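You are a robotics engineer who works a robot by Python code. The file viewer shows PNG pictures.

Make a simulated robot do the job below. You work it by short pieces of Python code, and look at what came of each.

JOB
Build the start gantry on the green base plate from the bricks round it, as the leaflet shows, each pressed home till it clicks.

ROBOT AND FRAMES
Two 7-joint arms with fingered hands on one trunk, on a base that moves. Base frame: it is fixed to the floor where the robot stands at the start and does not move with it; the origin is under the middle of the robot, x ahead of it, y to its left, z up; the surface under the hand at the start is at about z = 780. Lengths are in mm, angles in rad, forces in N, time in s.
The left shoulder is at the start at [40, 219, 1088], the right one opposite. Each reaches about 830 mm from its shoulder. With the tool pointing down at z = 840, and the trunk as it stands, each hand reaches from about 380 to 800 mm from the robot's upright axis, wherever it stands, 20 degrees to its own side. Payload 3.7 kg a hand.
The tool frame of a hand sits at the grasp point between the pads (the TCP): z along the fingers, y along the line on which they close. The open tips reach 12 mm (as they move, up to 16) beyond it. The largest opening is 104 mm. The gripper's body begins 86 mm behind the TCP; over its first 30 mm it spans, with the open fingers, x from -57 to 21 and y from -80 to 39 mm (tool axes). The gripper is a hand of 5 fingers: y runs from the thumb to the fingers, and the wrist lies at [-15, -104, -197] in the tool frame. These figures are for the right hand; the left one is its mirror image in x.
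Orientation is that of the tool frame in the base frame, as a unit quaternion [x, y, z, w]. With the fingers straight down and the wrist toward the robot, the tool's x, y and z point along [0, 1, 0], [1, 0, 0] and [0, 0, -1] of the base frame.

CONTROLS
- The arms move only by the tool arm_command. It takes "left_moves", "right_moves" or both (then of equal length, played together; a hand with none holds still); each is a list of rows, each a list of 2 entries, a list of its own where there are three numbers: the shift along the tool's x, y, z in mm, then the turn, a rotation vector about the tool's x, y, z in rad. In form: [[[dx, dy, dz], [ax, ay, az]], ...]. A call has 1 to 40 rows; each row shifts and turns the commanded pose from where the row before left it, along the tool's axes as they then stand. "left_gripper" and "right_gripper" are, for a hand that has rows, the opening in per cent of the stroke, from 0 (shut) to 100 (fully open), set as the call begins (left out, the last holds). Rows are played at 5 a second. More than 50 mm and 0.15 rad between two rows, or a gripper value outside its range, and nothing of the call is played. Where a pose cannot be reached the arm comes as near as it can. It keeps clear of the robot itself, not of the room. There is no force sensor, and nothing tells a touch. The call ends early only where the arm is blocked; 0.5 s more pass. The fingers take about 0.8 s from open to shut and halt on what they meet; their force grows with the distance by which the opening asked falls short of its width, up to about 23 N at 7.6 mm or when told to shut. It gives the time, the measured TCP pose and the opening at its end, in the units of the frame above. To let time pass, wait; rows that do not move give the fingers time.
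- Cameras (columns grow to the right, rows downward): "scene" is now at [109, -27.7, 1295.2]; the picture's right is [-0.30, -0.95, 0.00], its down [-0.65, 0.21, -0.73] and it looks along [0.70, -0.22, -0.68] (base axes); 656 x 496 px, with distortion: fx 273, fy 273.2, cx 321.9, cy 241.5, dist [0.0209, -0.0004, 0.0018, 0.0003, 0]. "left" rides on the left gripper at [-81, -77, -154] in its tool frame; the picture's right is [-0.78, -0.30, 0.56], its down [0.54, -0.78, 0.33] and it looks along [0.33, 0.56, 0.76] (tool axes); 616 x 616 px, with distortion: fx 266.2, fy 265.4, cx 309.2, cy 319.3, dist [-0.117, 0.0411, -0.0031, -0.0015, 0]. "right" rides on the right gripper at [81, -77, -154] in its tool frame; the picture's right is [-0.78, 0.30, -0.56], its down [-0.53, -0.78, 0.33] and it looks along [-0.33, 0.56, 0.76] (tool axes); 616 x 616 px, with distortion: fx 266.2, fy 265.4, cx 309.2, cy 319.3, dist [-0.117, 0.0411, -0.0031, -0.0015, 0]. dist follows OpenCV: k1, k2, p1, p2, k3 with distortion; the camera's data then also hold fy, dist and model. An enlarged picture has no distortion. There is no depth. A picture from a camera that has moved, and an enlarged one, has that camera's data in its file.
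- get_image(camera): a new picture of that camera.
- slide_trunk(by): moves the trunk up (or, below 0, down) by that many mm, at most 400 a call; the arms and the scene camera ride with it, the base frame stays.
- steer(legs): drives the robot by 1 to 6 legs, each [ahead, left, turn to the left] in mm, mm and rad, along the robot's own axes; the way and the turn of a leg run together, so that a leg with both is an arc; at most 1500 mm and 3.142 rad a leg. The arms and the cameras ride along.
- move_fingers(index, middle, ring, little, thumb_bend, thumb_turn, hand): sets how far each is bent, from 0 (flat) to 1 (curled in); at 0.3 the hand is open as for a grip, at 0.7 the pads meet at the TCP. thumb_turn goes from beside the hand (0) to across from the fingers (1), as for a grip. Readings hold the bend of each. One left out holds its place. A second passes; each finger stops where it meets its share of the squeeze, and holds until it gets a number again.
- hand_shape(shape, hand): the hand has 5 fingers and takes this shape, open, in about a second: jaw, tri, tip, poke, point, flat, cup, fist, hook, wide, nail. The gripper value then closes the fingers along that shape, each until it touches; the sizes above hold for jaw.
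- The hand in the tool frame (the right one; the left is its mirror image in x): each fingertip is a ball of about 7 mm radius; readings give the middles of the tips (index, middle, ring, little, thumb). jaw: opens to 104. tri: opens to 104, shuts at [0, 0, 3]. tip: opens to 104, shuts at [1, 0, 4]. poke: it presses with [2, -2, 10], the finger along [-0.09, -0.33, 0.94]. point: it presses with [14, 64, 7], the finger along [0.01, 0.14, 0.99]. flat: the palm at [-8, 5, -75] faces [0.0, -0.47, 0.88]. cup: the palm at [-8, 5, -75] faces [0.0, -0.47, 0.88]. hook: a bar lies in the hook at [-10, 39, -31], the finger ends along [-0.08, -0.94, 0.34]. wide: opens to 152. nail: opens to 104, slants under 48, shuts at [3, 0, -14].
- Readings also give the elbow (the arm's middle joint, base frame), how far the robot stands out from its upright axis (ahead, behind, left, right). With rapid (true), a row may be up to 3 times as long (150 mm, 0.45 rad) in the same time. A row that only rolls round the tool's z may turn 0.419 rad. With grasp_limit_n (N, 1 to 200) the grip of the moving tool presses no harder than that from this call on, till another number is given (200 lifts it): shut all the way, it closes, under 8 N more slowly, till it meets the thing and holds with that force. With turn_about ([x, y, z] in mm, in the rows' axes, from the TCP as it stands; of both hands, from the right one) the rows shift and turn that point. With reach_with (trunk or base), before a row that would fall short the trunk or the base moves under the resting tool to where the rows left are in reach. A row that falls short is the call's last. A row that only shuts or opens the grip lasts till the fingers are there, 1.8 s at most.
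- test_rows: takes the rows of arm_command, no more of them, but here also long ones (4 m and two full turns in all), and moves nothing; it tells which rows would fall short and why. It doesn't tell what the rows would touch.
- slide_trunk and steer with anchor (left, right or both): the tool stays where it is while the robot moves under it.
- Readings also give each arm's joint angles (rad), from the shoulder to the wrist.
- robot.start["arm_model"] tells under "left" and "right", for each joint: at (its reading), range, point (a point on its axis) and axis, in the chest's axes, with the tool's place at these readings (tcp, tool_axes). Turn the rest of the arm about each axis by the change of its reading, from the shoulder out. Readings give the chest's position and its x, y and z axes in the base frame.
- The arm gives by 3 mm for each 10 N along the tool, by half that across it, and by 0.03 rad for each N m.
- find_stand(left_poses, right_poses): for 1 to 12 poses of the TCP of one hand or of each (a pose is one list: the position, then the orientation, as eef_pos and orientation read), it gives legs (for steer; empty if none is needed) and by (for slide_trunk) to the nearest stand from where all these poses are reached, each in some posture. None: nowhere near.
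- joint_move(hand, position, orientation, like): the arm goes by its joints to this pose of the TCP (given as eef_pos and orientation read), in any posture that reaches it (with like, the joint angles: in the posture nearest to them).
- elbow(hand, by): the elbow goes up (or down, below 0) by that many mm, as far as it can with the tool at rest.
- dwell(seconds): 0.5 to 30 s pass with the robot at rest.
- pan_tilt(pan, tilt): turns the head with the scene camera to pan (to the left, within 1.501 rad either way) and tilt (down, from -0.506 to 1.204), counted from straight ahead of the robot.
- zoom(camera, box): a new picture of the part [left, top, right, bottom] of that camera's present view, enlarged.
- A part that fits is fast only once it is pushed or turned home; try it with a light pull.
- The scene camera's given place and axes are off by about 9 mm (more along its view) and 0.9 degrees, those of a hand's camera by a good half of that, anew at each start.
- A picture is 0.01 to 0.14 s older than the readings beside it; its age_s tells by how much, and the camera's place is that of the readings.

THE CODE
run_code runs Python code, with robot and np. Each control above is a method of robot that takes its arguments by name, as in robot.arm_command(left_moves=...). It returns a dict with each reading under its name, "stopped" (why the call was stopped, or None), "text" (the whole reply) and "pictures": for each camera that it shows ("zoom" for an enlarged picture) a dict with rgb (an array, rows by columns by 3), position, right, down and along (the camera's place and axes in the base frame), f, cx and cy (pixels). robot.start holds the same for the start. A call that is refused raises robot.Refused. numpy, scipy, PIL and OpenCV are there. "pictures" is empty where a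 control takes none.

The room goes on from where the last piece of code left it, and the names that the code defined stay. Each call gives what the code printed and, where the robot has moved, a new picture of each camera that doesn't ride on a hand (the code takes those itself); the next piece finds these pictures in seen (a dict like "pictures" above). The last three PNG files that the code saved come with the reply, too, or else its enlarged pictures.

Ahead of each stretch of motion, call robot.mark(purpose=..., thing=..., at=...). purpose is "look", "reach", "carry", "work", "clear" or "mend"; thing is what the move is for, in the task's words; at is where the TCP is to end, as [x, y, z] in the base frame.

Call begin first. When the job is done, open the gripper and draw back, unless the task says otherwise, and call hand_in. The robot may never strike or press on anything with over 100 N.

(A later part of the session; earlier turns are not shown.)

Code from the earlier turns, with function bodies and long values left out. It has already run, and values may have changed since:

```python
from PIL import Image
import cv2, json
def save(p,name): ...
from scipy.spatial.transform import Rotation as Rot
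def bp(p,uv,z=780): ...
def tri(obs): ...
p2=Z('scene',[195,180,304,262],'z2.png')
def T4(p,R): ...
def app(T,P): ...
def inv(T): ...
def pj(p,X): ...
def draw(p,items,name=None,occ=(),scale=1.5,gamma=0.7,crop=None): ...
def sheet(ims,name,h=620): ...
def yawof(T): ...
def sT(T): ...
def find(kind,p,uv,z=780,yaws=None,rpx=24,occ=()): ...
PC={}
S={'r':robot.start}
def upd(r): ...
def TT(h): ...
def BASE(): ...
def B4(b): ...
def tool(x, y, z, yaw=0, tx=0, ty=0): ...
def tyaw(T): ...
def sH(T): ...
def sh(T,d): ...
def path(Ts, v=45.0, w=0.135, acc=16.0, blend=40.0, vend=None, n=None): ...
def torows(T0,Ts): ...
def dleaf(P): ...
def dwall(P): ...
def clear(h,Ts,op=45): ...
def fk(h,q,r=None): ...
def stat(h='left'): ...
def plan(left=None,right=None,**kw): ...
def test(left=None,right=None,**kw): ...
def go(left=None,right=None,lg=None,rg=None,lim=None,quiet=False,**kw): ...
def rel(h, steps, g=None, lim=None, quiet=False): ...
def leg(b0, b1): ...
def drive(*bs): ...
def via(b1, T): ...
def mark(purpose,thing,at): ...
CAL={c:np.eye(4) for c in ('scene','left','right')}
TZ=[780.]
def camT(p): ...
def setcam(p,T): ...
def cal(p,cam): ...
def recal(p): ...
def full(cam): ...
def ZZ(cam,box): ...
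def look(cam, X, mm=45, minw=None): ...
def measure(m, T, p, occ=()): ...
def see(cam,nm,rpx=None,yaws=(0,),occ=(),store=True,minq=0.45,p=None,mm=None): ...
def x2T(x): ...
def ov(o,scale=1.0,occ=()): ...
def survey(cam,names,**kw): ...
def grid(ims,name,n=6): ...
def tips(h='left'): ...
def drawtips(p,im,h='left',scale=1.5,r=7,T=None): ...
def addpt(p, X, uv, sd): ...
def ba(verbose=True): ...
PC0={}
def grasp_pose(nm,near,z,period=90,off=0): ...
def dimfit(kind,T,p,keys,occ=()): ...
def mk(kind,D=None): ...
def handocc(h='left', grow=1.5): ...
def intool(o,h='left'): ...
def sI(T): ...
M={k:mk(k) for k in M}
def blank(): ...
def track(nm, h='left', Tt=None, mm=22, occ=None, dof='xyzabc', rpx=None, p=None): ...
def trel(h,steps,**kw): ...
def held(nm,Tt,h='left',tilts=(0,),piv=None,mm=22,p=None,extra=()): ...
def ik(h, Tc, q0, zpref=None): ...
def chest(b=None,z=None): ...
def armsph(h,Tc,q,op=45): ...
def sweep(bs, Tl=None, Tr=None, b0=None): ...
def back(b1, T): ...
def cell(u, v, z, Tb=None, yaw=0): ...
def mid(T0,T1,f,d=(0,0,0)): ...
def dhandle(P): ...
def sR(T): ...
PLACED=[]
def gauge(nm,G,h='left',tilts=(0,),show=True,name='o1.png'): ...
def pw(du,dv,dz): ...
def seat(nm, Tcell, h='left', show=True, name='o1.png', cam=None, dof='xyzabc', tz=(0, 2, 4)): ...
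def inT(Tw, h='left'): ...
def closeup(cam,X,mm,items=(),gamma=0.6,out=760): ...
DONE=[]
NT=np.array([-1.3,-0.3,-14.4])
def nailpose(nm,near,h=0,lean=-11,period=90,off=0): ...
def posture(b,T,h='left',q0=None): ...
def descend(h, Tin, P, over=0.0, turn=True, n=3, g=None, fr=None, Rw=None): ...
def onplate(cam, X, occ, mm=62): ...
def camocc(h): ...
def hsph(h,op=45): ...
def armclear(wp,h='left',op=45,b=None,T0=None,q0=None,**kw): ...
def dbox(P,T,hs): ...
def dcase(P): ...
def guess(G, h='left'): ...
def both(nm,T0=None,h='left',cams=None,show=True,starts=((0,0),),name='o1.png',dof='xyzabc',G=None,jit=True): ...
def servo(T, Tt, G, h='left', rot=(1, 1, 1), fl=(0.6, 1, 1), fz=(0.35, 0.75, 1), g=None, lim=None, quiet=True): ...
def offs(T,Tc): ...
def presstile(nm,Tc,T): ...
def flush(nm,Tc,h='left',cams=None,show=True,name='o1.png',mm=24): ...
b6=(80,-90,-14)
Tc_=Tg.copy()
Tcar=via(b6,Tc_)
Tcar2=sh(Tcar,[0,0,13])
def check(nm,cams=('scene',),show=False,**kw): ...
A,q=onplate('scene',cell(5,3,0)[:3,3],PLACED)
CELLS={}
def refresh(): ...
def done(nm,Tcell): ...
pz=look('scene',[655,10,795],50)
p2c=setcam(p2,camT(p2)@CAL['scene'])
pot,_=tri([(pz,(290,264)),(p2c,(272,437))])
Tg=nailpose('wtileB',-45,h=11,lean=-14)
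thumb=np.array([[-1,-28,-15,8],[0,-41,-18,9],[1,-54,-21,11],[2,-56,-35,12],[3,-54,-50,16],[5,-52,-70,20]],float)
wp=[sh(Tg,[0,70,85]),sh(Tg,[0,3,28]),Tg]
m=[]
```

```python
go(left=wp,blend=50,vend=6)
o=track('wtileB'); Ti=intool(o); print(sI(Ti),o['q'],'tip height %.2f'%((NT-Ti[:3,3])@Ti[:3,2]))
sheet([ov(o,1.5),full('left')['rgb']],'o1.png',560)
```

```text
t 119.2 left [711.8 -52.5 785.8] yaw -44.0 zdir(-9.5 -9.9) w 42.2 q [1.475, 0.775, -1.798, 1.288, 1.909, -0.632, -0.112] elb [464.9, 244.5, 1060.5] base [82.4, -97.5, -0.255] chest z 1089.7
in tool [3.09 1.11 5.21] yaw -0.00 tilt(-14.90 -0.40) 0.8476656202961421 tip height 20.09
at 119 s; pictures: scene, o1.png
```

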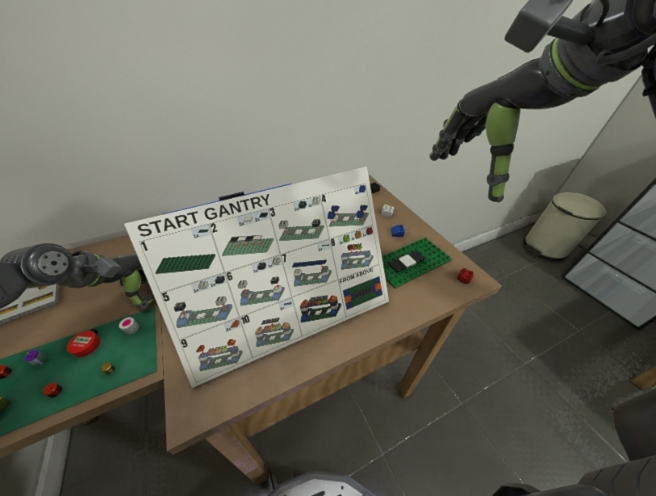

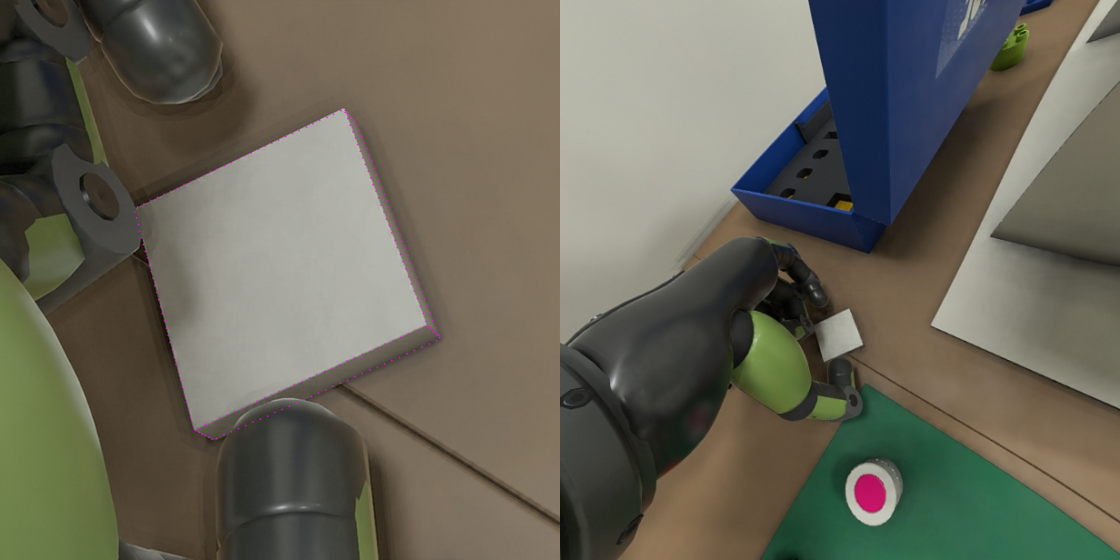

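```python
descend('left',Ti,NT-8.8*Ti[:3,2],over=0.9)
rel('left',[[0,0,0]],g=0,lim=5)
o=track('wtileB'); G=intool(o); print(sI(G),o['q'],'tip height %.2f'%((NT-G[:3,3])@G[:3,2])); print(tips()[[0,4]])
if 25<S['r']['left_gripper_width']<29:
    mark('carry','white tile',cell(9,3,4))
    rel('left',[[0,0,4],[0,0,8],[0,1,10]])
    o=held('wtileB',G,tilts=(-5,0,5)); G=intool(o); print(sI(G),o['q'])
sheet([ov(o,1.5)],'o1.png',420)
Tt=cell(9.1,3,11,yaw=0)@inv(G); b4=(0,-810,0); print(sH(Tt))
Tc_=Tt.copy(); Tc_[:3,3]=[510,-630,1087]; Tcar=via(b4,Tc_); print(sH(Tcar)); sweep([b4],Tl=Tcar)
Tm=mid(TT('left'),Tcar,0.2); Tm[:3,3]=[680,50,990]
wp=[sh(TT('left'),[0,10,30]),sh(TT('left'),[0,70,80]),Tm,Tcar]; armclear(wp,blend=70); test(left=wp,blend=70)
```

```text
t 120.2 left [711.7 -55.8 773.5] yaw -44.0 zdir(-9.5 -9.9) w 42.2 q [1.445, 0.763, -1.791, 1.269, 1.909, -0.616, -0.126] elb [467.9, 244.4, 1052.9] base [82.4, -97.5, -0.255] chest z 1089.7
t 121.7 left [711.6 -55.8 773.9] yaw -44.0 zdir(-9.5 -9.9) w 26.2 q [1.447, 0.763, -1.791, 1.269, 1.909, -0.616, -0.126] elb [467.9, 244.4, 1052.9] base [82.4, -97.5, -0.255] chest z 1089.7
in tool [0.65 -0.77 -5.82] yaw -0.32 tilt(-15.40 -1.22) 0.8743958857003284 tip height 8.78
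[[ -1.7  18.7 -13.4]
 [ -2.8 -23.1 -15.5]]
t 122.7 left [711.0 -52.7 795.2] yaw -44.0 zdir(-9.4 -9.8) w 25.7 q [1.51, 0.78, -1.819, 1.3, 1.923, -0.639, -0.103] elb [465.0, 248.1, 1069.3] base [82.4, -97.5, -0.255] chest z 1087.5
in tool [0.17 -1.74 -6.60] yaw 0.61 tilt(-16.03 -0.89) 0.9537037037037037
[472.3 -666.1 791.5] yaw -2.5 zdir(-1.6 -16.0)
[621.3 -52.0 1087.0] yaw -17.1 zdir(-5.5 -15.1)
{'left leaf': (29, (22, -421)), 'left wall': (221, (82, -97)), 'left handle': (210, (82, -97)), 'right leaf': (135, (82, -97)), 'legs': (65, (82, -97))}
{'hand leaf': (41, 0, 0), 'arm leaf': (119, 0, 6), 'hand case': (39, 0, 23)} ik err 0.0 end elbow [ 404.31  292.33 1203.58] q [ 2.17  0.92 -1.76  1.77  1.68 -1.17  0.95]
left 11 rows leaflet 41 (row 0, part 0) wall 202
every row is in reach
left fingertips at the last pose, as now bent (base frame): [[641.0, -56.0, 1102.0], [627.0, -28.0, 1141.0], [629.0, -11.0, 1142.0], [633.0, 1.0, 1144.0], [601.0, -44.0, 1103.0]]
at 123 s; pictures: scene, o1.png
```

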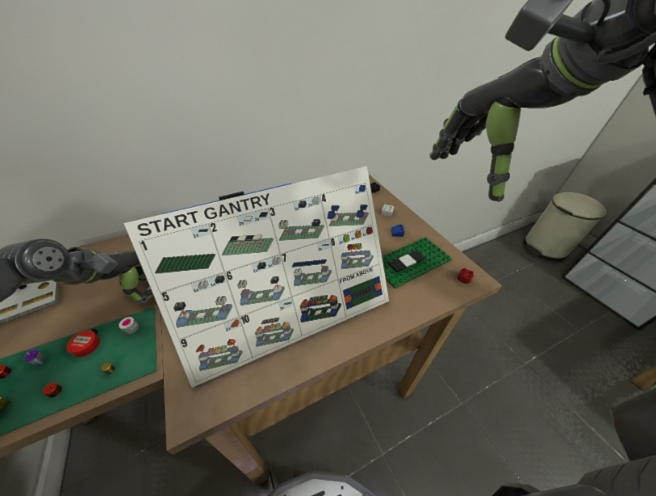

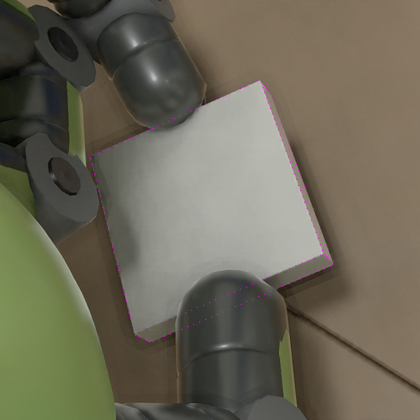

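```python
lib=r'''
_AM={h:{k:np.array(robot.start['arm_model'][h][k],float) for k in ('point','axis','at','range','tcp','tool_axes')} for h in ('left','right')}
for h in _AM: _AM[h]['axis']/=np.linalg.norm(_AM[h]['axis'],axis=1)[:,None]; _AM[h]['E']=T4(_AM[h]['tcp'],Rot.from_matrix(_AM[h]['tool_axes'].T).as_matrix())
def fkj(h,q):
    a=_AM[h]; R=np.eye(3); t=np.zeros(3); pts=np.zeros((7,3)); ax=np.zeros((7,3))
    for i in range(7):
        p=a['point'][i]; k=a['axis'][i]; pts[i]=R@p+t; ax[i]=R@k; th=q[i]-a['at'][i]
        K=np.array([[0,-k[2],k[1]],[k[2],0,-k[0]],[-k[1],k[0],0]]); Ri=np.eye(3)+np.sin(th)*K+(1-np.cos(th))*K@K; t=t+R@(p-Ri@p); R=R@Ri
    return T4(t,R)@a['E'],pts,ax
def ik(h,Tc,q0,ez=None):
    rg=_AM[h]['range']; q=np.array(q0,float)
    for it in range(60):
        E,pts,ax=fkj(h,q); e=np.r_[Tc[:3,3]-E[:3,3],200*cv2.Rodrigues(Tc[:3,:3]@E[:3,:3].T)[0].ravel()]
        J=np.vstack([np.cross(ax,E[:3,3]-pts).T,200*ax.T]); err=np.linalg.norm(e)
        if ez is not None:
            Je=np.cross(ax,pts[3]-pts)[:,2]; Je[3:]=0; w=0.3 if it<30 else 0.0; J=np.vstack([J,w*Je]); e=np.r_[e,w*(ez-pts[3,2])]
        if err<0.05 and (ez is None or it>=30): break
        free=np.ones(7)
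        for _ in range(3):
            Jf=J*free; dq=Jf.T@np.linalg.solve(Jf@Jf.T+25*np.eye(len(e)),e); hit=((q+dq>rg[:,1]-.01)&(dq>0)&(q>rg[:,1]-.02))|((q+dq<rg[:,0]+.01)&(dq<0)&(q<rg[:,0]+.02))
            if not hit.any(): break
            free[hit]=0
        q=np.clip(q+dq*min(1,0.3/(np.abs(dq).max()+1e-9)),rg[:,0]+.01,rg[:,1]-.01)
    return q,err
QH=np.array([1.5,0.8,-1.8,1.5,1.3,-0.9,0.9])
def scan(b,T,h='left',op=45,ezs=(-120,-40,30),cz=None):
    C=chest(b,cz); Tc=inv(C)@T; rg=_AM[h]['range']; out=[]
    for ez in ezs:
        q0=QH.copy(); q0[6]=0.9+np.radians(tyaw(Tc))*1.1; q,e=ik(h,Tc,q0,ez); s=armsph(h,Tc,q,op); W=app(C,s[:,:3]); n=len(hsph(h)); mg=np.minimum(q-rg[:,0],rg[:,1]-q)
        cl=(np.minimum.reduce([dleaf(W),dwall(W),dhandle(W),dcase(W)])-s[:,3]); pts=fkj(h,q)[1]
        out.append('ez %4.0f e%.0f j%d:%.2f arm %.0f'%(pts[3,2],e,mg.argmin()+1,mg.min(),cl[n:].min()))
    print('   rel %.0f %.0f yaw %.0f reach %.0f hand %.0f(%d) | '%(Tc[0,3],Tc[1,3],tyaw(Tc),np.linalg.norm(pts[5]-pts[1]),cl[:n].min(),cl[:n].argmin())+' | '.join(out))
'''
open('lib7.py','w').write(lib); exec(lib)
def at(nm,yaw,z=18,tx=0,ty=0): T=PC[nm][1]; return tool(T[0,3],T[1,3],TZ[0]+z,yaw,tx,ty)
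def atc(u,v,zz,yaw,z=18,tx=0,ty=0): T=cell(u,v,zz); return tool(T[0,3],T[1,3],T[2,3]+z,yaw,tx,ty)
tasks={'tile':Tt,'wC35':at('wbrickC',35),'LT87':atc(1,3,0,87),'bB0':at('bbrickB',0),'RT-3':atc(11,3,0,-3),'blueB-35':at('blueB',-35),'FL':atc(1,1,0,87),'FR':atc(11,1,0,87),'BL':atc(1,5,0,87),'BR':atc(11,5,0,87),'blueD64':at('blueD',64),'blueC88':at('blueC',88),'bC79':at('bbrickC',79),'p12':at('p12',74,z=-5),'green':at('green',90),'red':at('red',23)}
for b in [(130,-970,20),(290,-1030,3)]:
    print(b)
    for k,T in tasks.items(): print('%-9s'%k,end=''); scan(b,T)
blank()
```

```text
(130, -970, 20)
tile        rel 426 168 yaw -23 reach 342 hand 91(7) | ez -120 e0 j4:0.42 arm 113 | ez  -40 e0 j4:0.42 arm 113 | ez   30 e0 j3:0.29 arm 113
wC35        rel 591 68 yaw 15 reach 485 hand 195(2) | ez -120 e0 j6:0.50 arm 105 | ez  -40 e0 j6:0.69 arm 109 | ez   30 e0 j3:0.49 arm 126
LT87        rel 476 290 yaw 67 reach 392 hand 1(15) | ez -108 e0 j6:0.01 arm 101 | ez  -40 e0 j6:0.19 arm 102 | ez   30 e0 j6:0.40 arm 104
bB0         rel 692 -23 yaw -20 reach 599 hand 61(12) | ez -107 e0 j2:0.10 arm 167 | ez  -40 e0 j2:0.33 arm 145 | ez    2 e0 j3:0.04 arm 162
RT-3        rel 413 143 yaw -23 reach 297 hand 146(7) | ez -120 e0 j4:0.25 arm 174 | ez  -40 e0 j4:0.25 arm 175 | ez   30 e0 j4:0.25 arm 177
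blueB-35    rel 523 136 yaw -55 reach 446 hand 40(2) | ez -120 e0 j4:0.88 arm 48 | ez  -40 e0 j4:0.88 arm 48 | ez   30 e0 j3:0.46 arm 48
FL          rel 446 303 yaw 67 reach 363 hand -5(12) | ez -100 e0 j6:0.01 arm 119 | ez  -40 e0 j6:0.17 arm 120 | ez   30 e0 j6:0.38 arm 121
FR          rel 383 156 yaw 67 reach 339 hand 155(12) | ez  -28 e0 j6:0.01 arm 147 | ez  -29 e0 j6:0.01 arm 146 | ez   30 e0 j7:0.15 arm 163
BL          rel 505 278 yaw 67 reach 422 hand 7(17) | ez -118 e0 j6:0.01 arm 87 | ez  -40 e0 j6:0.21 arm 87 | ez   30 e0 j6:0.43 arm 90
BR          rel 442 130 yaw 67 reach 401 hand 158(15) | ez  -43 e0 j6:0.01 arm 129 | ez  -40 e0 j6:0.02 arm 129 | ez   30 e0 j6:0.26 arm 151
blueD64     rel 725 64 yaw 44 reach 608 hand 43(0) | ez  -78 e34 j2:0.10 arm 157 | ez  -57 e41 j4:0.01 arm 155 | ez  -20 e38 j3:0.01 arm 158
blueC88     rel 744 259 yaw 68 reach 608 hand 40(13) | ez  -76 e48 j2:0.31 arm 59 | ez  -58 e56 j4:0.01 arm 58 | ez  -21 e53 j3:0.02 arm 46
bC79        rel 830 242 yaw 59 reach 611 hand 5(0) | ez  -93 e92 j2:0.29 arm 57 | ez  -63 e134 j4:0.01 arm 43 | ez  -63 e134 j4:0.01 arm 43
p12         rel 703 172 yaw 54 reach 611 hand 95(0) | ez  -47 e3 j4:0.02 arm 124 | ez  -48 e3 j3:0.02 arm 120 | ez  -67 e3 j4:0.03 arm 128
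green       rel 688 324 yaw 70 reach 606 hand 0(12) | ez  -86 e0 j4:0.35 arm 17 | ez  -40 e0 j4:0.35 arm 1 | ez  -16 e0 j3:0.03 arm 5
red         rel 318 192 yaw 3 reach 230 hand 152(20) | ez  -27 e27 j4:0.01 arm 224 | ez    8 e27 j4:0.01 arm 225 | ez   36 e27 j4:0.01 arm 226
(290, -1030, 3)
tile        rel 201 354 yaw -6 reach 250 hand 91(7) | ez -120 e0 j1:0.03 arm 113 | ez  -40 e0 j4:0.08 arm 113 | ez   30 e0 j4:0.08 arm 113
wC35        rel 388 307 yaw 32 reach 273 hand 195(2) | ez -120 e0 j4:0.16 arm 43 | ez  -40 e0 j4:0.16 arm 48 | ez   30 e0 j4:0.16 arm 57
LT87        rel 213 485 yaw 84 reach 237 hand 1(15) | ez -120 e0 j4:0.03 arm 107 | ez  -40 e0 j4:0.03 arm 107 | ez   30 e0 j4:0.03 arm 107
bB0         rel 512 249 yaw -3 reach 384 hand 61(12) | ez -120 e0 j4:0.60 arm 1 | ez  -40 e0 j4:0.60 arm 8 | ez   30 e0 j3:0.41 arm 32
RT-3        rel 196 326 yaw -6 reach 230 hand 146(7) | ez -251 e44 j4:0.01 arm 126 | ez  -23 e44 j4:0.01 arm 126 | ez    0 e44 j4:0.01 arm 126
blueB-35    rel 304 352 yaw -38 reach 298 hand 40(2) | ez -120 e0 j4:0.26 arm 48 | ez  -40 e0 j4:0.26 arm 48 | ez   30 e0 j4:0.26 arm 48
FL          rel 182 488 yaw 84 reach 230 hand -5(12) | ez -126 e7 j4:0.01 arm 111 | ez  -38 e9 j4:0.02 arm 108 | ez   17 e7 j4:0.01 arm 111
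FR          rel 165 329 yaw 84 reach 230 hand 155(12) | ez  -26 e71 j4:0.01 arm 27 | ez  -26 e71 j4:0.01 arm 25 | ez  -26 e71 j4:0.01 arm 25
BL          rel 245 481 yaw 84 reach 256 hand 7(17) | ez -120 e0 j6:0.09 arm 94 | ez  -40 e0 j4:0.10 arm 92 | ez   30 e0 j4:0.10 arm 92
BR          rel 228 322 yaw 84 reach 230 hand 158(15) | ez  -18 e32 j4:0.01 arm 25 | ez  -18 e32 j4:0.01 arm 25 | ez    5 e32 j4:0.01 arm 28
blueD64     rel 518 342 yaw 61 reach 427 hand 43(0) | ez -120 e0 j6:0.19 arm 6 | ez  -40 e0 j6:0.38 arm -0 | ez   30 e0 j3:0.44 arm 32
blueC88     rel 479 533 yaw 85 reach 476 hand 40(13) | ez -120 e0 j6:0.24 arm -10 | ez  -40 e0 j6:0.43 arm -24 | ez   30 e0 j3:0.30 arm -10
bC79        rel 567 543 yaw 76 reach 545 hand 5(0) | ez -120 e0 j6:0.45 arm 10 | ez  -40 e0 j6:0.64 arm -14 | ez   30 e0 j3:0.23 arm 18
p12         rel 465 439 yaw 71 reach 415 hand 95(0) | ez -120 e0 j6:0.26 arm 7 | ez  -40 e0 j6:0.45 arm 7 | ez   30 e0 j3:0.27 arm 16
green       rel 407 579 yaw 87 reach 441 hand 0(12) | ez -120 e0 j6:0.27 arm -27 | ez  -40 e0 j6:0.45 arm -32 | ez   30 e0 j3:0.07 arm -35
red         rel 91 344 yaw 20 reach 231 hand 152(20) | ez -136 e57 j1:0.01 arm 253 | ez  135 e57 j2:0.01 arm 253 | ez  135 e57 j2:0.01 arm 253
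at 123 s; pictures: n.png
```

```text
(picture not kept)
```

```python
bB=(140,-985,18)
Tc_=Tt.copy(); Tc_[:3,3]=[520,-640,1087]; Tcar=via(bB,Tc_); print(sH(Tcar)); sweep([bB],Tl=Tcar); sweep([(20,-750,10),bB],Tl=Tcar)
Tm=mid(TT('left'),Tcar,0.2); Tm[:3,3]=[680,50,990]
wp=[sh(TT('left'),[0,10,30]),sh(TT('left'),[0,70,80]),Tm,Tcar]; armclear(wp,blend=70); blank()
```

```text
[588.4 -11.7 1087.0] yaw -35.1 zdir(-9.9 -12.6)
{'left leaf': (34, (67, -171)), 'left wall': (189, (82, -97)), 'left handle': (174, (82, -97)), 'right leaf': (135, (82, -97)), 'right wall': (170, (140, -985)), 'legs': (-6, (78, -768)), 'table': (226, (78, -768))}
{'left leaf': (38, (59, -176)), 'left wall': (189, (82, -97)), 'left handle': (174, (82, -97)), 'right leaf': (135, (82, -97)), 'right wall': (170, (140, -985)), 'legs': (32, (61, -840))}
{'hand leaf': (41, 0, 0), 'arm leaf': (119, 0, 6), 'hand case': (39, 0, 23)} ik err 0.0 end elbow [ 382.13  328.24 1178.75] q [ 2.15  1.07 -1.7   1.79  1.91 -1.2   0.5 ]
at 123 s; pictures: n.png
```

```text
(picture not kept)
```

```python
go(left=wp,blend=70)
drive((15,-770,8),bB)
o=held('wtileB',G,tilts=(-4,0,4)); G=intool(o); print(sI(G),o['q'],S['r']['left_gripper_width'])
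assert o['q']>0.6
Tt=cell(9.05,3,12,yaw=0)@inv(G); wp=[sh(Tt,[5,0,90]),Tt]; print(sH(Tt)); armclear(wp)
go(left=wp,vend=6,blend=60)
T,R,G,ps_=both('wtileB',G=G,starts=((0,0),(0,5),(0,-5)))
```

```text
t 125.4 left [590.3 -12.8 1087.8] yaw -35.0 zdir(-9.9 -12.6) w 25.7 q [2.131, 1.073, -1.667, 1.801, 1.894, -1.21, 0.517] elb [387.6, 332.2, 1176.7] base [82.4, -97.5, -0.255] chest z 1087.5
base [146.2, -989.5, 0.321] t 131.2 out [530.0, 387.0, 556.0, 587.0]
in tool [0.30 -1.34 -6.98] yaw 0.60 tilt(-23.48 -1.85) 0.824963271463861 25.7
[471.8 -666.4 792.6] yaw -2.5 zdir(-2.7 -23.4)
{'hand leaf': (73, 3, 18), 'arm leaf': (93, 8, 6)} ik err 0.0 end elbow [ 131.27 -452.16 1080.51] q [ 1.58  1.25 -2.    2.05  1.44 -0.47  0.56]
t 134.6 left [470.0 -666.3 794.2] yaw -2.5 zdir(-2.7 -23.3) w 25.6 q [1.574, 1.262, -1.997, 2.059, 1.422, -0.473, 0.579] elb [130.5, -453.5, 1081.7] base [146.2, -989.5, 0.321] chest z 1088.1
wtileB u 146.28 v 47.01 z 11.03 yaw 0.18 tilt(0.61 0.34) q 0.88 [0.86, 0.82] | in tool [0.73 -1.54 -6.39] yaw 0.59 tilt(-23.03 -1.92)
at 135 s; pictures: scene, o1.png
```

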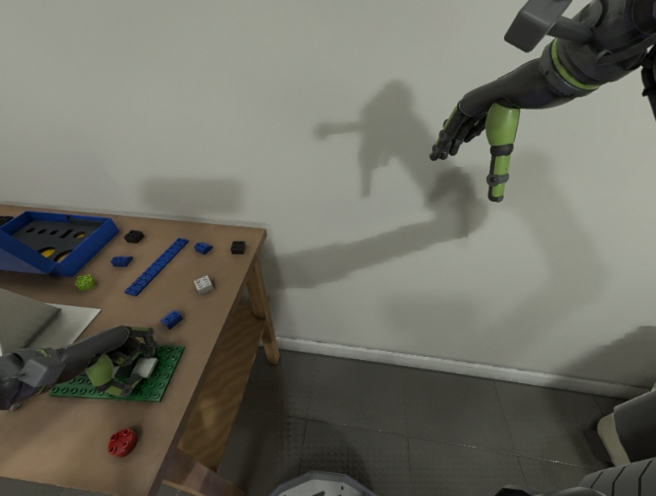

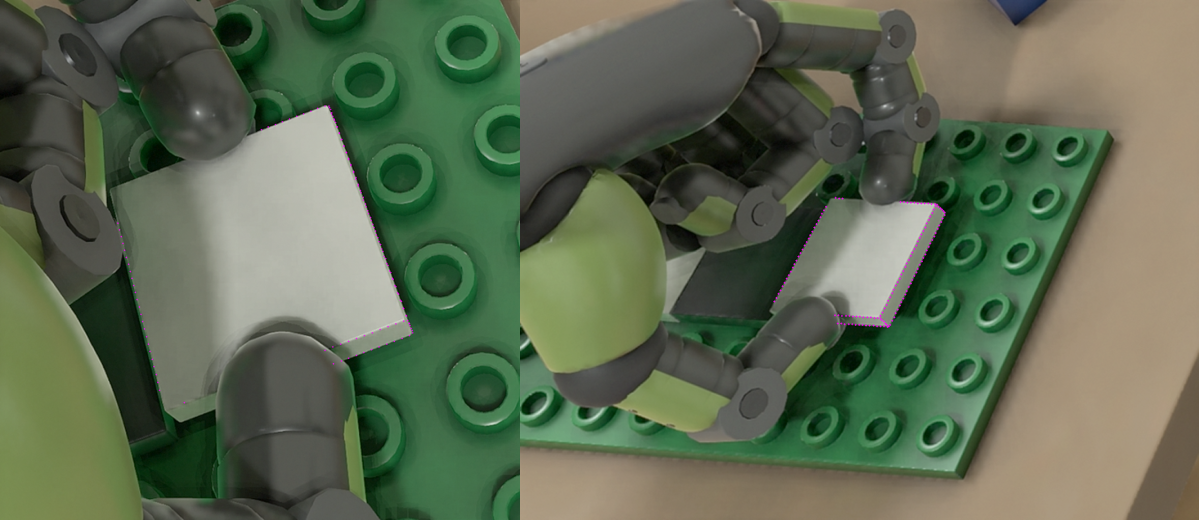

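```python
servo(T,cell(9.015,3,6.3),G,rot=(0,0,0))
T,R,G,ps_=both('wtileB',G=G,starts=((0,0),(0,3)),show=False); d,a=offs(T,cell(9,3,0))
if np.abs(d[:2]).max()<0.6:
    servo(T,cell(9.01,3,2.8),G,rot=(0,0,0.5),fl=(1,1,1),fz=(0.3,0.7,1))
    T,R,G,ps_=both('wtileB',G=G,starts=((0,0),(0,3)))
```

```text
wtileB u 144.35 v 47.80 z 6.94 yaw 0.22 tilt(0.60 0.19) q 0.94 [0.87, 0.83] | in tool [0.57 -1.71 -6.79] yaw 0.55 tilt(-23.04 -1.80)
wtileB u 144.13 v 47.79 z 3.99 yaw 0.09 tilt(-0.04 0.34) q 0.96 [0.86, 0.84] | in tool [0.78 -1.62 -6.53] yaw 0.76 tilt(-23.60 -1.86)
at 136 s; pictures: scene, o1.png
```

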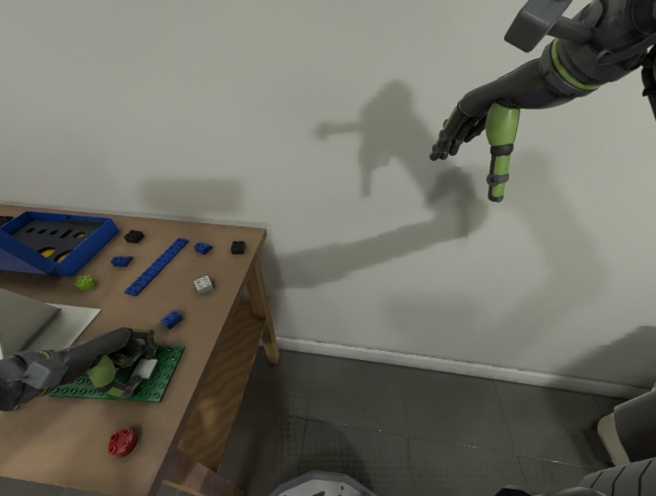

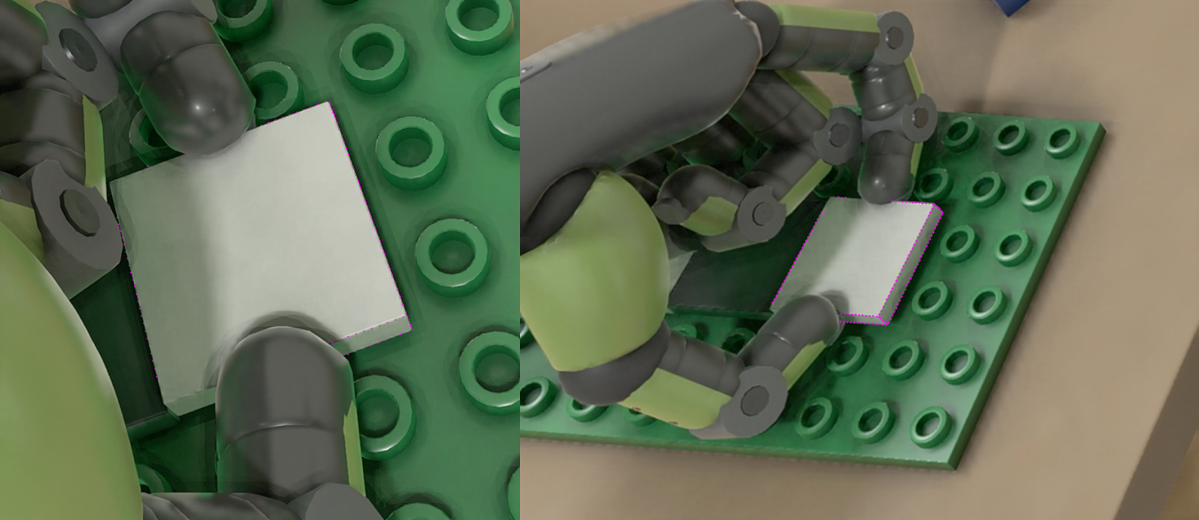

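```python
def poses(h,Ts,g=None,lim=None):
    kw={h+'_moves':torows(TT(h),Ts)}
    if g is not None: kw[h+'_gripper']=g
    if lim is not None: kw['grasp_limit_n']=lim
    return upd(robot.arm_command(**kw))
def about(H,P,rv):
    # turn H by rv (deg, tool axes) about the tool point P
    R=Rot.from_rotvec(np.radians(rv)).as_matrix(); P=np.array(P,float); return H@T4(P-R@P,R)
Tc=cell(9,3,0); mark('work','white tile',Tc); H=TT('left')
poses('left',[H,sh(H,[0,0,.8]),sh(about(H,NT,[0,4,0]),[0,0,5.8]),sh(about(H,NT,[0,9,0]),pw(0,0.5,11.8))],g=37)
T,R,Gt,ps_=both('wtileB',T,show=False); d,a=offs(T,Tc)
print('shut tips over', app(inv(Gt),[-3.7,-1.5,-14]))
```

```text
wtileB u 144.06 v 47.90 z 3.42 yaw 0.07 tilt(0.83 0.45) q 0.97 [0.85, 0.86] | in tool [3.11 -1.35 4.04] yaw 0.56 tilt(-14.13 -1.93)
shut tips over [-2.14 -0.52 19.16]
at 138 s; pictures: scene, 519_zoom.png, 521_zoom.png, 522_zoom.png
```

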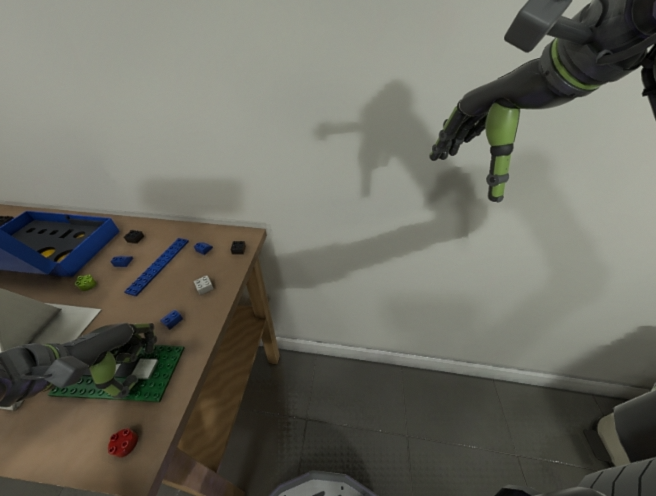

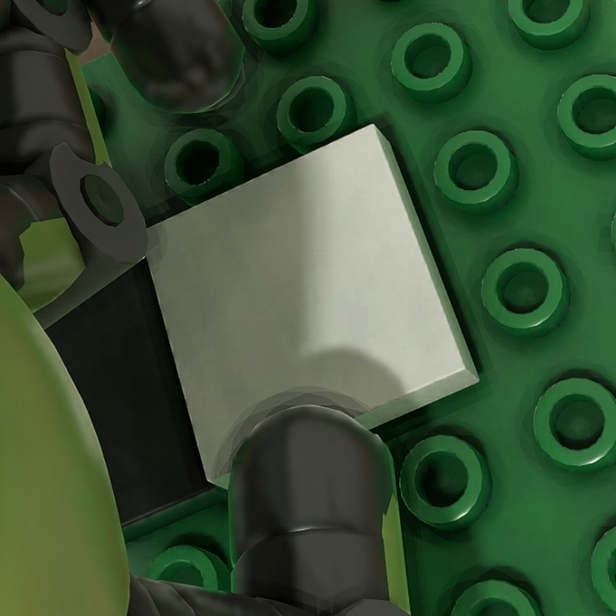

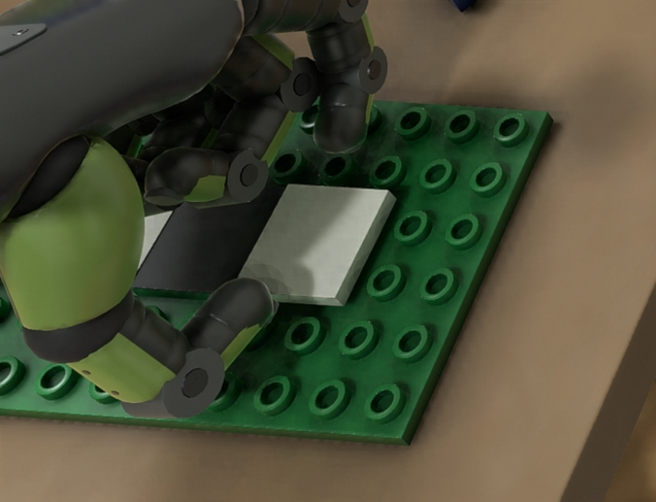

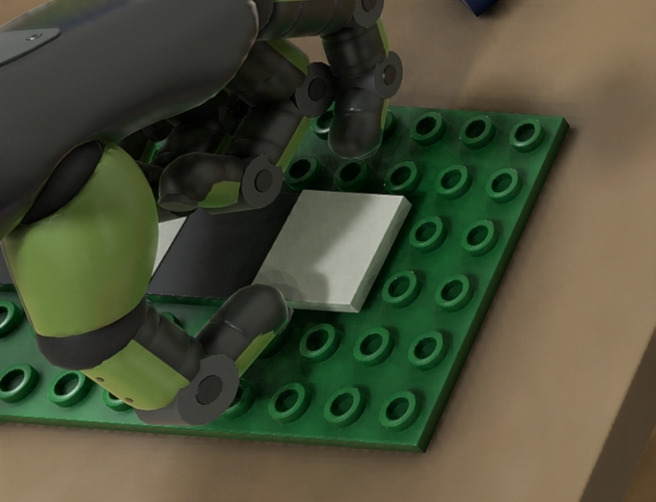

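```python
rel('left',[[0,0,0],[0,0,-5],[0,0,-4.5],[0,0,-4.5],[0,0,-4.5],[0,0,-4],[0,0,0]],g=0,lim=200)
flush('wtileB',Tc)
```

```text
t 141.6 left [475.1 -663.3 784.2] yaw -2.7 zdir(-1.6 -14.9) w 0.1 q [1.545, 1.227, -1.969, 2.108, 1.084, -0.565, 0.819] elb [141.2, -452.8, 1079.3] base [146.2, -989.5, 0.321] chest z 1089.6
wtileB u 144.00 v 48.00 z 0.07 yaw 0.01 tilt(-0.05 0.15) q 0.92 [0.89, 0.89] | in tool [1.49 -3.35 -3.76] yaw 0.48 tilt(-15.03 -0.95)
   wtileB: height 0.07 tilt -0.15 -0.05 | height only 0.04 (q 0.91)
at 142 s; pictures: scene, o1.png
```

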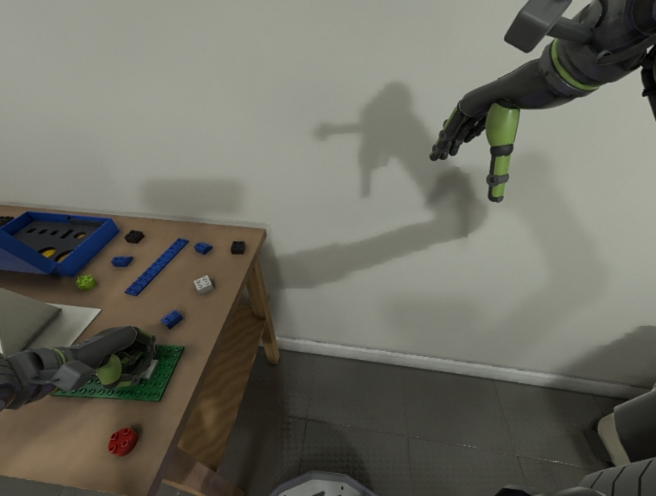

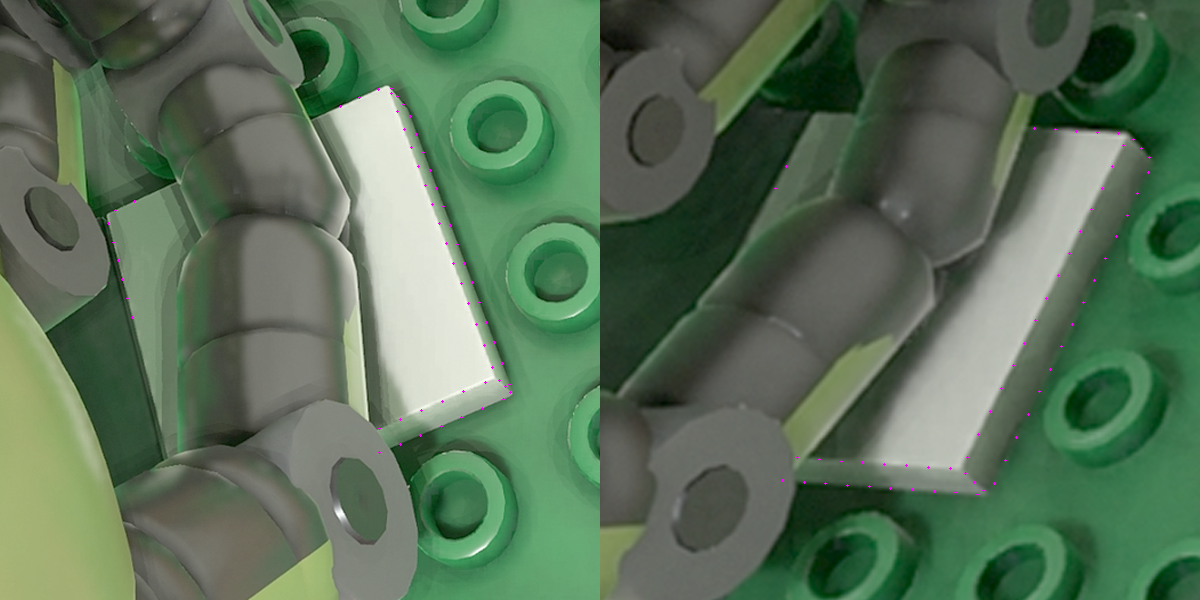

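```python
done('wtileB',Tc)
def tripose(nm,near,h=0,zg=18.5,tx=0,ty=0,period=90,off=0,dx=0):
    # tool pose with the part's bottom middle zg under the pads' middle
    T=PC[nm][1]; a=np.degrees(yawof(T))+off; a=a+period*np.round((near-a)/period); H=tool(0,0,0,a,tx,ty); H0=tool(0,0,0,a)
    H[:3,3]=T[:3,3]+[0,0,zg-4.3+h]-H[:3,:3]@[0,0,4.3]+H0[:3,0]*dx; return H
Tg=tripose('bbrickB',0,h=18); print(sH(Tg))
Tup=sh(Tg,[-25,10,70+12])
wp=[sh(TT('left'),[5,-3,75]),Tup]; armclear(wp,blend=60); test(left=wp+[sh(Tg,[0,0,-8])],blend=60)
mark('reach','black brick',Tg)
go(left=wp,blend=60)
upd(robot.hand_shape(shape='tri',hand='left'))
ims=survey('left',['bbrickB'],occ=[handocc()],mm=22)+survey('scene',['bbrickB','wbrickC','blueD','blueB','bbrickC','blueC','green','p12'],occ=[handocc(),camocc('left')])
ba(False); refresh(); Tg=tripose('bbrickB',0,h=18)
go(left=[sh(Tg,[-4,2,28]),Tg],lg=46,vend=7,blend=25)
o=track('bbrickB'); Ti=intool(o); print(sI(Ti),o['q']); print(tips()[[0,1,4]])
sheet([ov(o,1.5),draw(look('scene',app(TT('left'),[0,0,-30]),70),[])],'o1.png',560)
```

```text
[788.2 -754.8 817.0] yaw 0.7 zdir(0.0 0.0)
{'hand leaf': (89, 1, 7), 'arm leaf': (105, 6, 4), 'hand wall': (87, 10, 12)} ik err 0.0 end elbow [ 390.23 -615.95 1125.66] q [ 1.7   0.25 -1.8   1.07  1.41 -0.9   0.63]
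left 13 rows leaflet 90 (row 1, part 7) wall 61
every row is in reach
left fingertips at the last pose, as now bent (base frame): [[789.0, -758.0, 808.0], [784.0, -745.0, 851.0], [780.0, -728.0, 857.0], [780.0, -717.0, 862.0], [780.0, -755.0, 810.0]]
t 144.5 left [763.4 -743.3 883.1] yaw 0.8 zdir(-1.0 -0.0) w 0.1 q [1.693, 0.248, -1.831, 1.073, 1.421, -0.887, 0.642] elb [395.2, -617.2, 1121.4] base [146.2, -989.5, 0.321] chest z 1088.5
bbrickB left [787.46 -754.04 780.18] yaw 0.72 tilt(0.13 0.17) 0.87
bbrickB scene [789.77 -753.63 778.78] yaw 0.69 tilt(-0.07 0.24) 0.83
wbrickC scene [660.28 -704.01 782.44] yaw 35.01 tilt(-0.33 -0.12) 0.94
blueD scene [788.82 -661.31 781.05] yaw -26.38 tilt(-0.65 0.42) 0.91
blueB scene [574.12 -662.72 781.70] yaw 54.88 tilt(-0.31 -0.80) 0.90
bbrickC scene [831.00 -454.30 776.94] yaw 79.50 tilt(-0.22 -0.23) 0.89
blueC scene [740.84 -471.20 779.99] yaw -1.93 tilt(-1.07 -0.22) 0.91
green scene [665.31 -430.04 780.62] yaw 16.54 tilt(-0.32 -0.38) 0.89
p12 scene [732.20 -566.45 779.62] yaw 164.33 tilt(-0.22 0.07) 0.94
t 147.8 left [787.2 -753.3 818.0] yaw 0.8 zdir(0.1 0.1) w 46.1 q [1.548, 0.138, -1.824, 0.871, 1.372, -0.785, 0.588] elb [409.4, -648.3, 1072.5] base [146.2, -989.5, 0.321] chest z 1088.5
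in tool [0.23 1.54 38.20] yaw 90.08 tilt(-0.08 0.27) 0.7784925834681595
[[ -8.5  31.5   3.7]
 [  8.9  30.4   4.1]
 [ -0.1 -31.4   3.3]]
at 148 s; pictures: scene, o1.png
```

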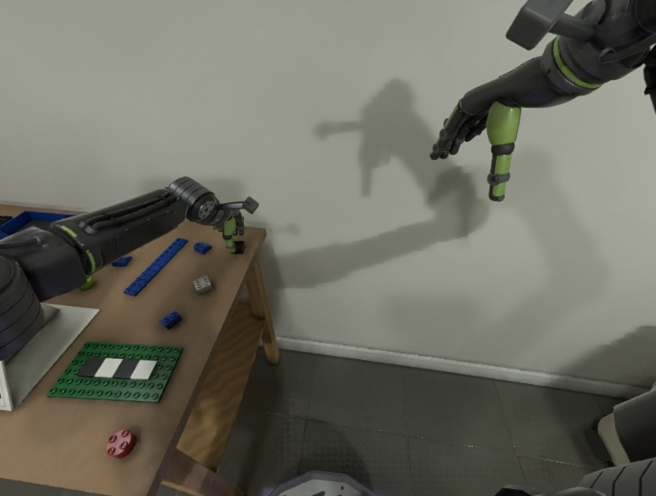

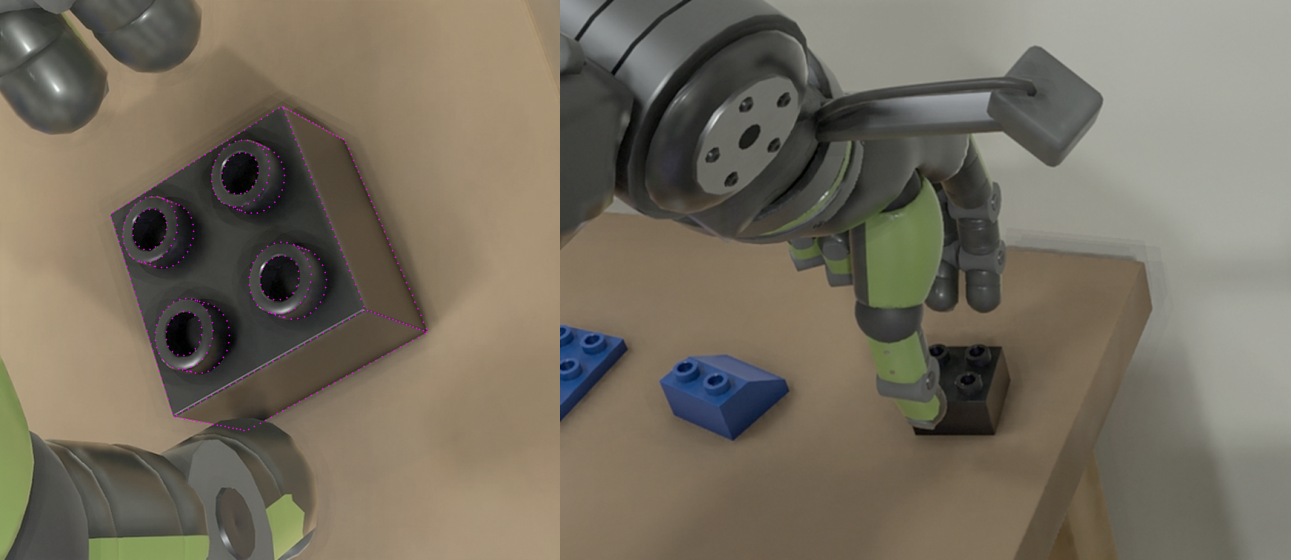

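```python
descend('left',Ti,np.array([0,-0.3,18.2]),over=0.3)
rel('left',[[0,0,0]],g=0,lim=200)
o=track('bbrickB'); G=intool(o); print(sI(G),o['q']); print(tips()[[0,1,4]])
sheet([ov(o,1.5),draw(look('scene',app(TT('left'),[0,0,-10]),40),[])],'o1.png',500)
```

```text
t 148.9 left [789.2 -753.1 797.5] yaw 0.8 zdir(0.1 0.1) w 46.1 q [1.506, 0.119, -1.822, 0.826, 1.36, -0.756, 0.572] elb [411.4, -651.6, 1061.3] base [146.2, -989.5, 0.321] chest z 1088.5
t 150.2 left [789.3 -753.0 797.9] yaw 0.8 zdir(0.1 0.1) w 24.4 q [1.506, 0.12, -1.822, 0.826, 1.36, -0.756, 0.572] elb [411.3, -648.7, 1060.1] base [146.2, -989.5, 0.321] chest z 1088.5
in tool [0.21 -1.98 17.12] yaw 92.40 tilt(-1.01 1.16) 0.7411557370325564
[[ -8.8  18.    5.3]
 [  9.3  19.9   4.4]
 [  1.2 -22.3   2.9]]
at 150 s; pictures: scene, o1.png
```

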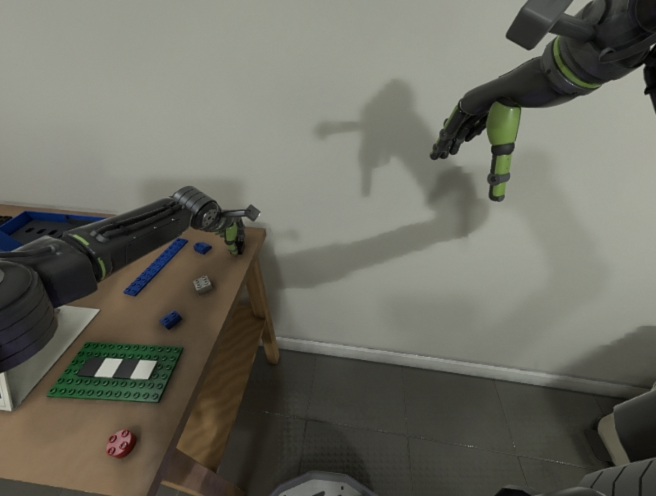

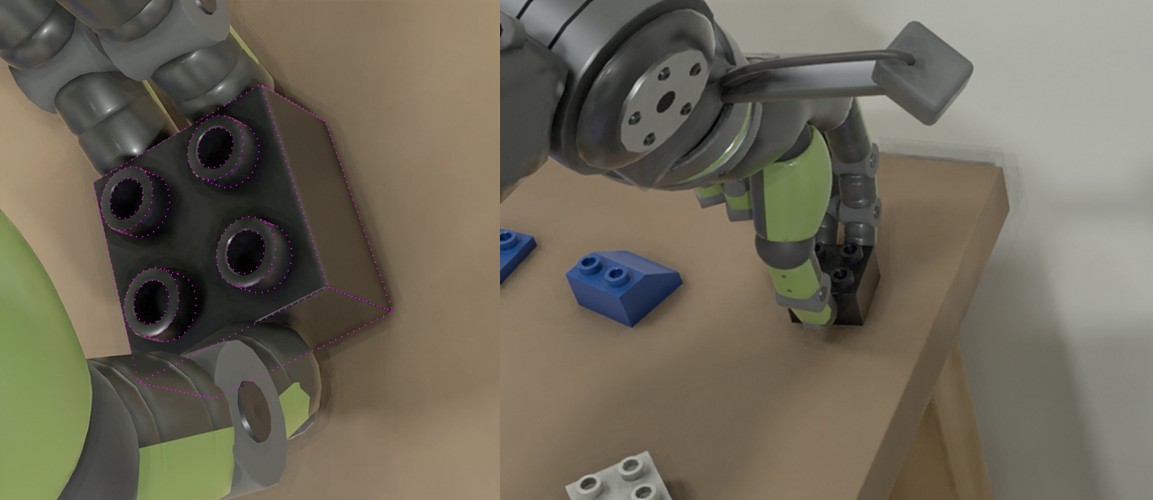

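```python
def target(u,v,z,G,near,period=90,yaw0=0):
    # the cell's turn that needs the tool's yaw nearest to near
    best=None
    for a in np.arange(yaw0,yaw0+360,period):
        H=cell(u,v,z,yaw=a)@inv(G); e=abs((tyaw(H)-near+180)%360-180)
        if best is None or e<best[0]: best=(e,a)
    return cell(u,v,z,yaw=best[1])
Tc=target(11,3,0,G,-3); Hh=sh(Tc,pw(1,0,12))@inv(G); print(sH(Hh))
mark('carry','black brick',Tc@inv(G))
wp=[sh(TT('left'),[-3,0,62]),sh(Hh,[8,0,50]),Hh]; armclear(wp,blend=40)
go(left=wp,blend=40,vend=6)
o=held('bbrickB',G,tilts=(0,)); G=intool(o)
T,R,G,ps_=both('bbrickB',G=G)
```

```text
[470.6 -695.1 816.1] yaw -0.7 zdir(1.2 -1.0)
{'arm leaf': (111, 3, 3), 'hand wall': (61, 0, 12)} ik err 0.0 end elbow [ 184.55 -459.7  1100.19] q [ 1.69  1.08 -2.04  2.34  0.71 -0.94  1.25]
t 153.4 left [470.3 -692.9 816.0] yaw -1.0 zdir(1.2 -1.2) w 20.8 q [1.709, 1.1, -2.04, 2.347, 0.723, -0.935, 1.234] elb [181.1, -457.6, 1100.0] base [146.2, -989.5, 0.321] chest z 1086.1
bbrickB u 178.27 v 46.62 z 13.02 yaw -90.18 tilt(0.99 1.01) q 0.79 [0.62, 0.8] | in tool [-0.85 -1.81 17.36] yaw 92.54 tilt(-0.40 -0.10)
at 153 s; pictures: scene, o1.png
```

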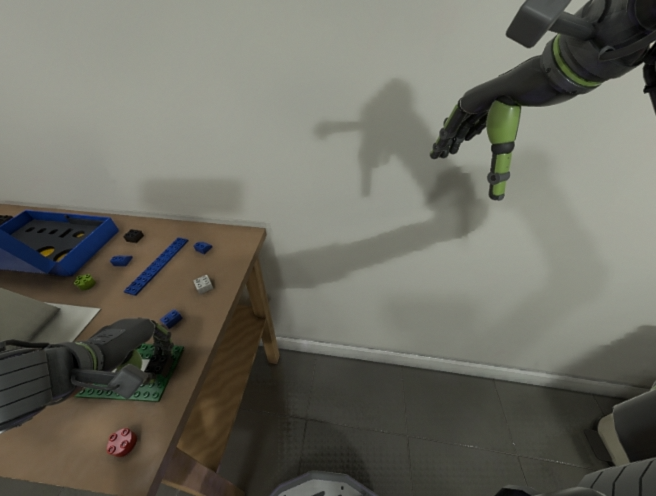

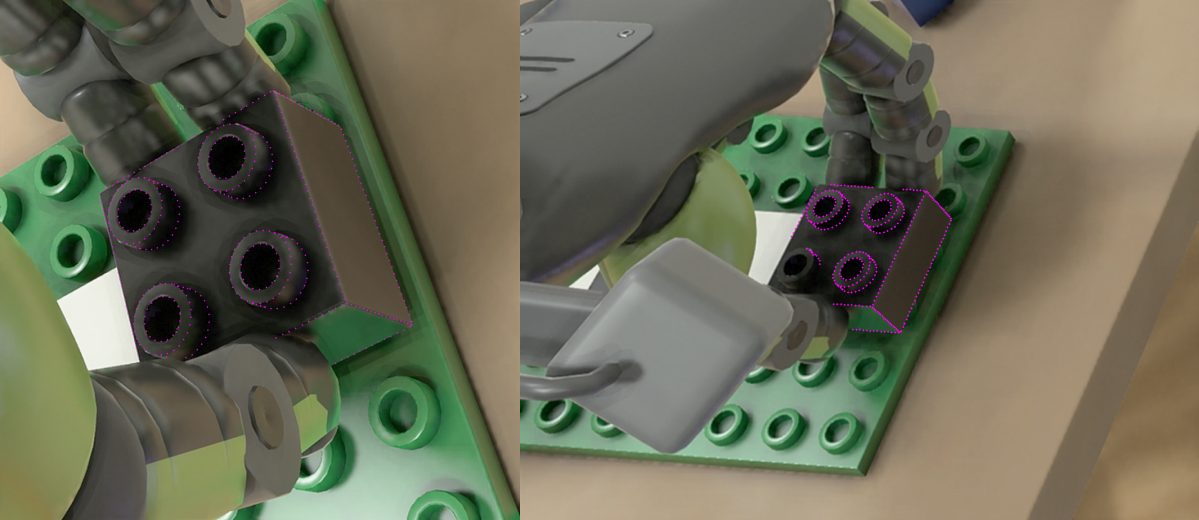

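```python
servo(T,sh(Tc,pw(0.2,0,6.3)),G)
T,R,G,ps_=both('bbrickB',G=G,show=False); d,a=offs(T,Tc)
if np.abs(d[:2]).max()<0.7:
    servo(T,sh(Tc,pw(0.05,0,2.6)),G,rot=(0.5,0.5,0.5),fl=(1,1,1),fz=(0.3,0.7,1))
    T,R,G,ps_=both('bbrickB',G=G)
print(tips()[[0,1,4]],S['r']['left_gripper_width'])
```

```text
bbrickB u 175.97 v 47.98 z 5.89 yaw -90.15 tilt(-0.30 -0.02) q 0.78 [0.6, 0.79] | in tool [-0.90 -1.83 17.36] yaw 92.49 tilt(-0.43 -0.13)
bbrickB u 176.42 v 47.73 z 4.11 yaw -90.14 tilt(-0.31 -0.27) q 0.80 [0.56, 0.8] | in tool [-0.92 -1.99 17.19] yaw 92.40 tilt(-0.44 0.03)
[[-10.1  17.6   4.2]
 [  7.9  19.3   2.6]
 [ -1.5 -22.    2.7]] 20.8
at 155 s; pictures: scene, o1.png
```

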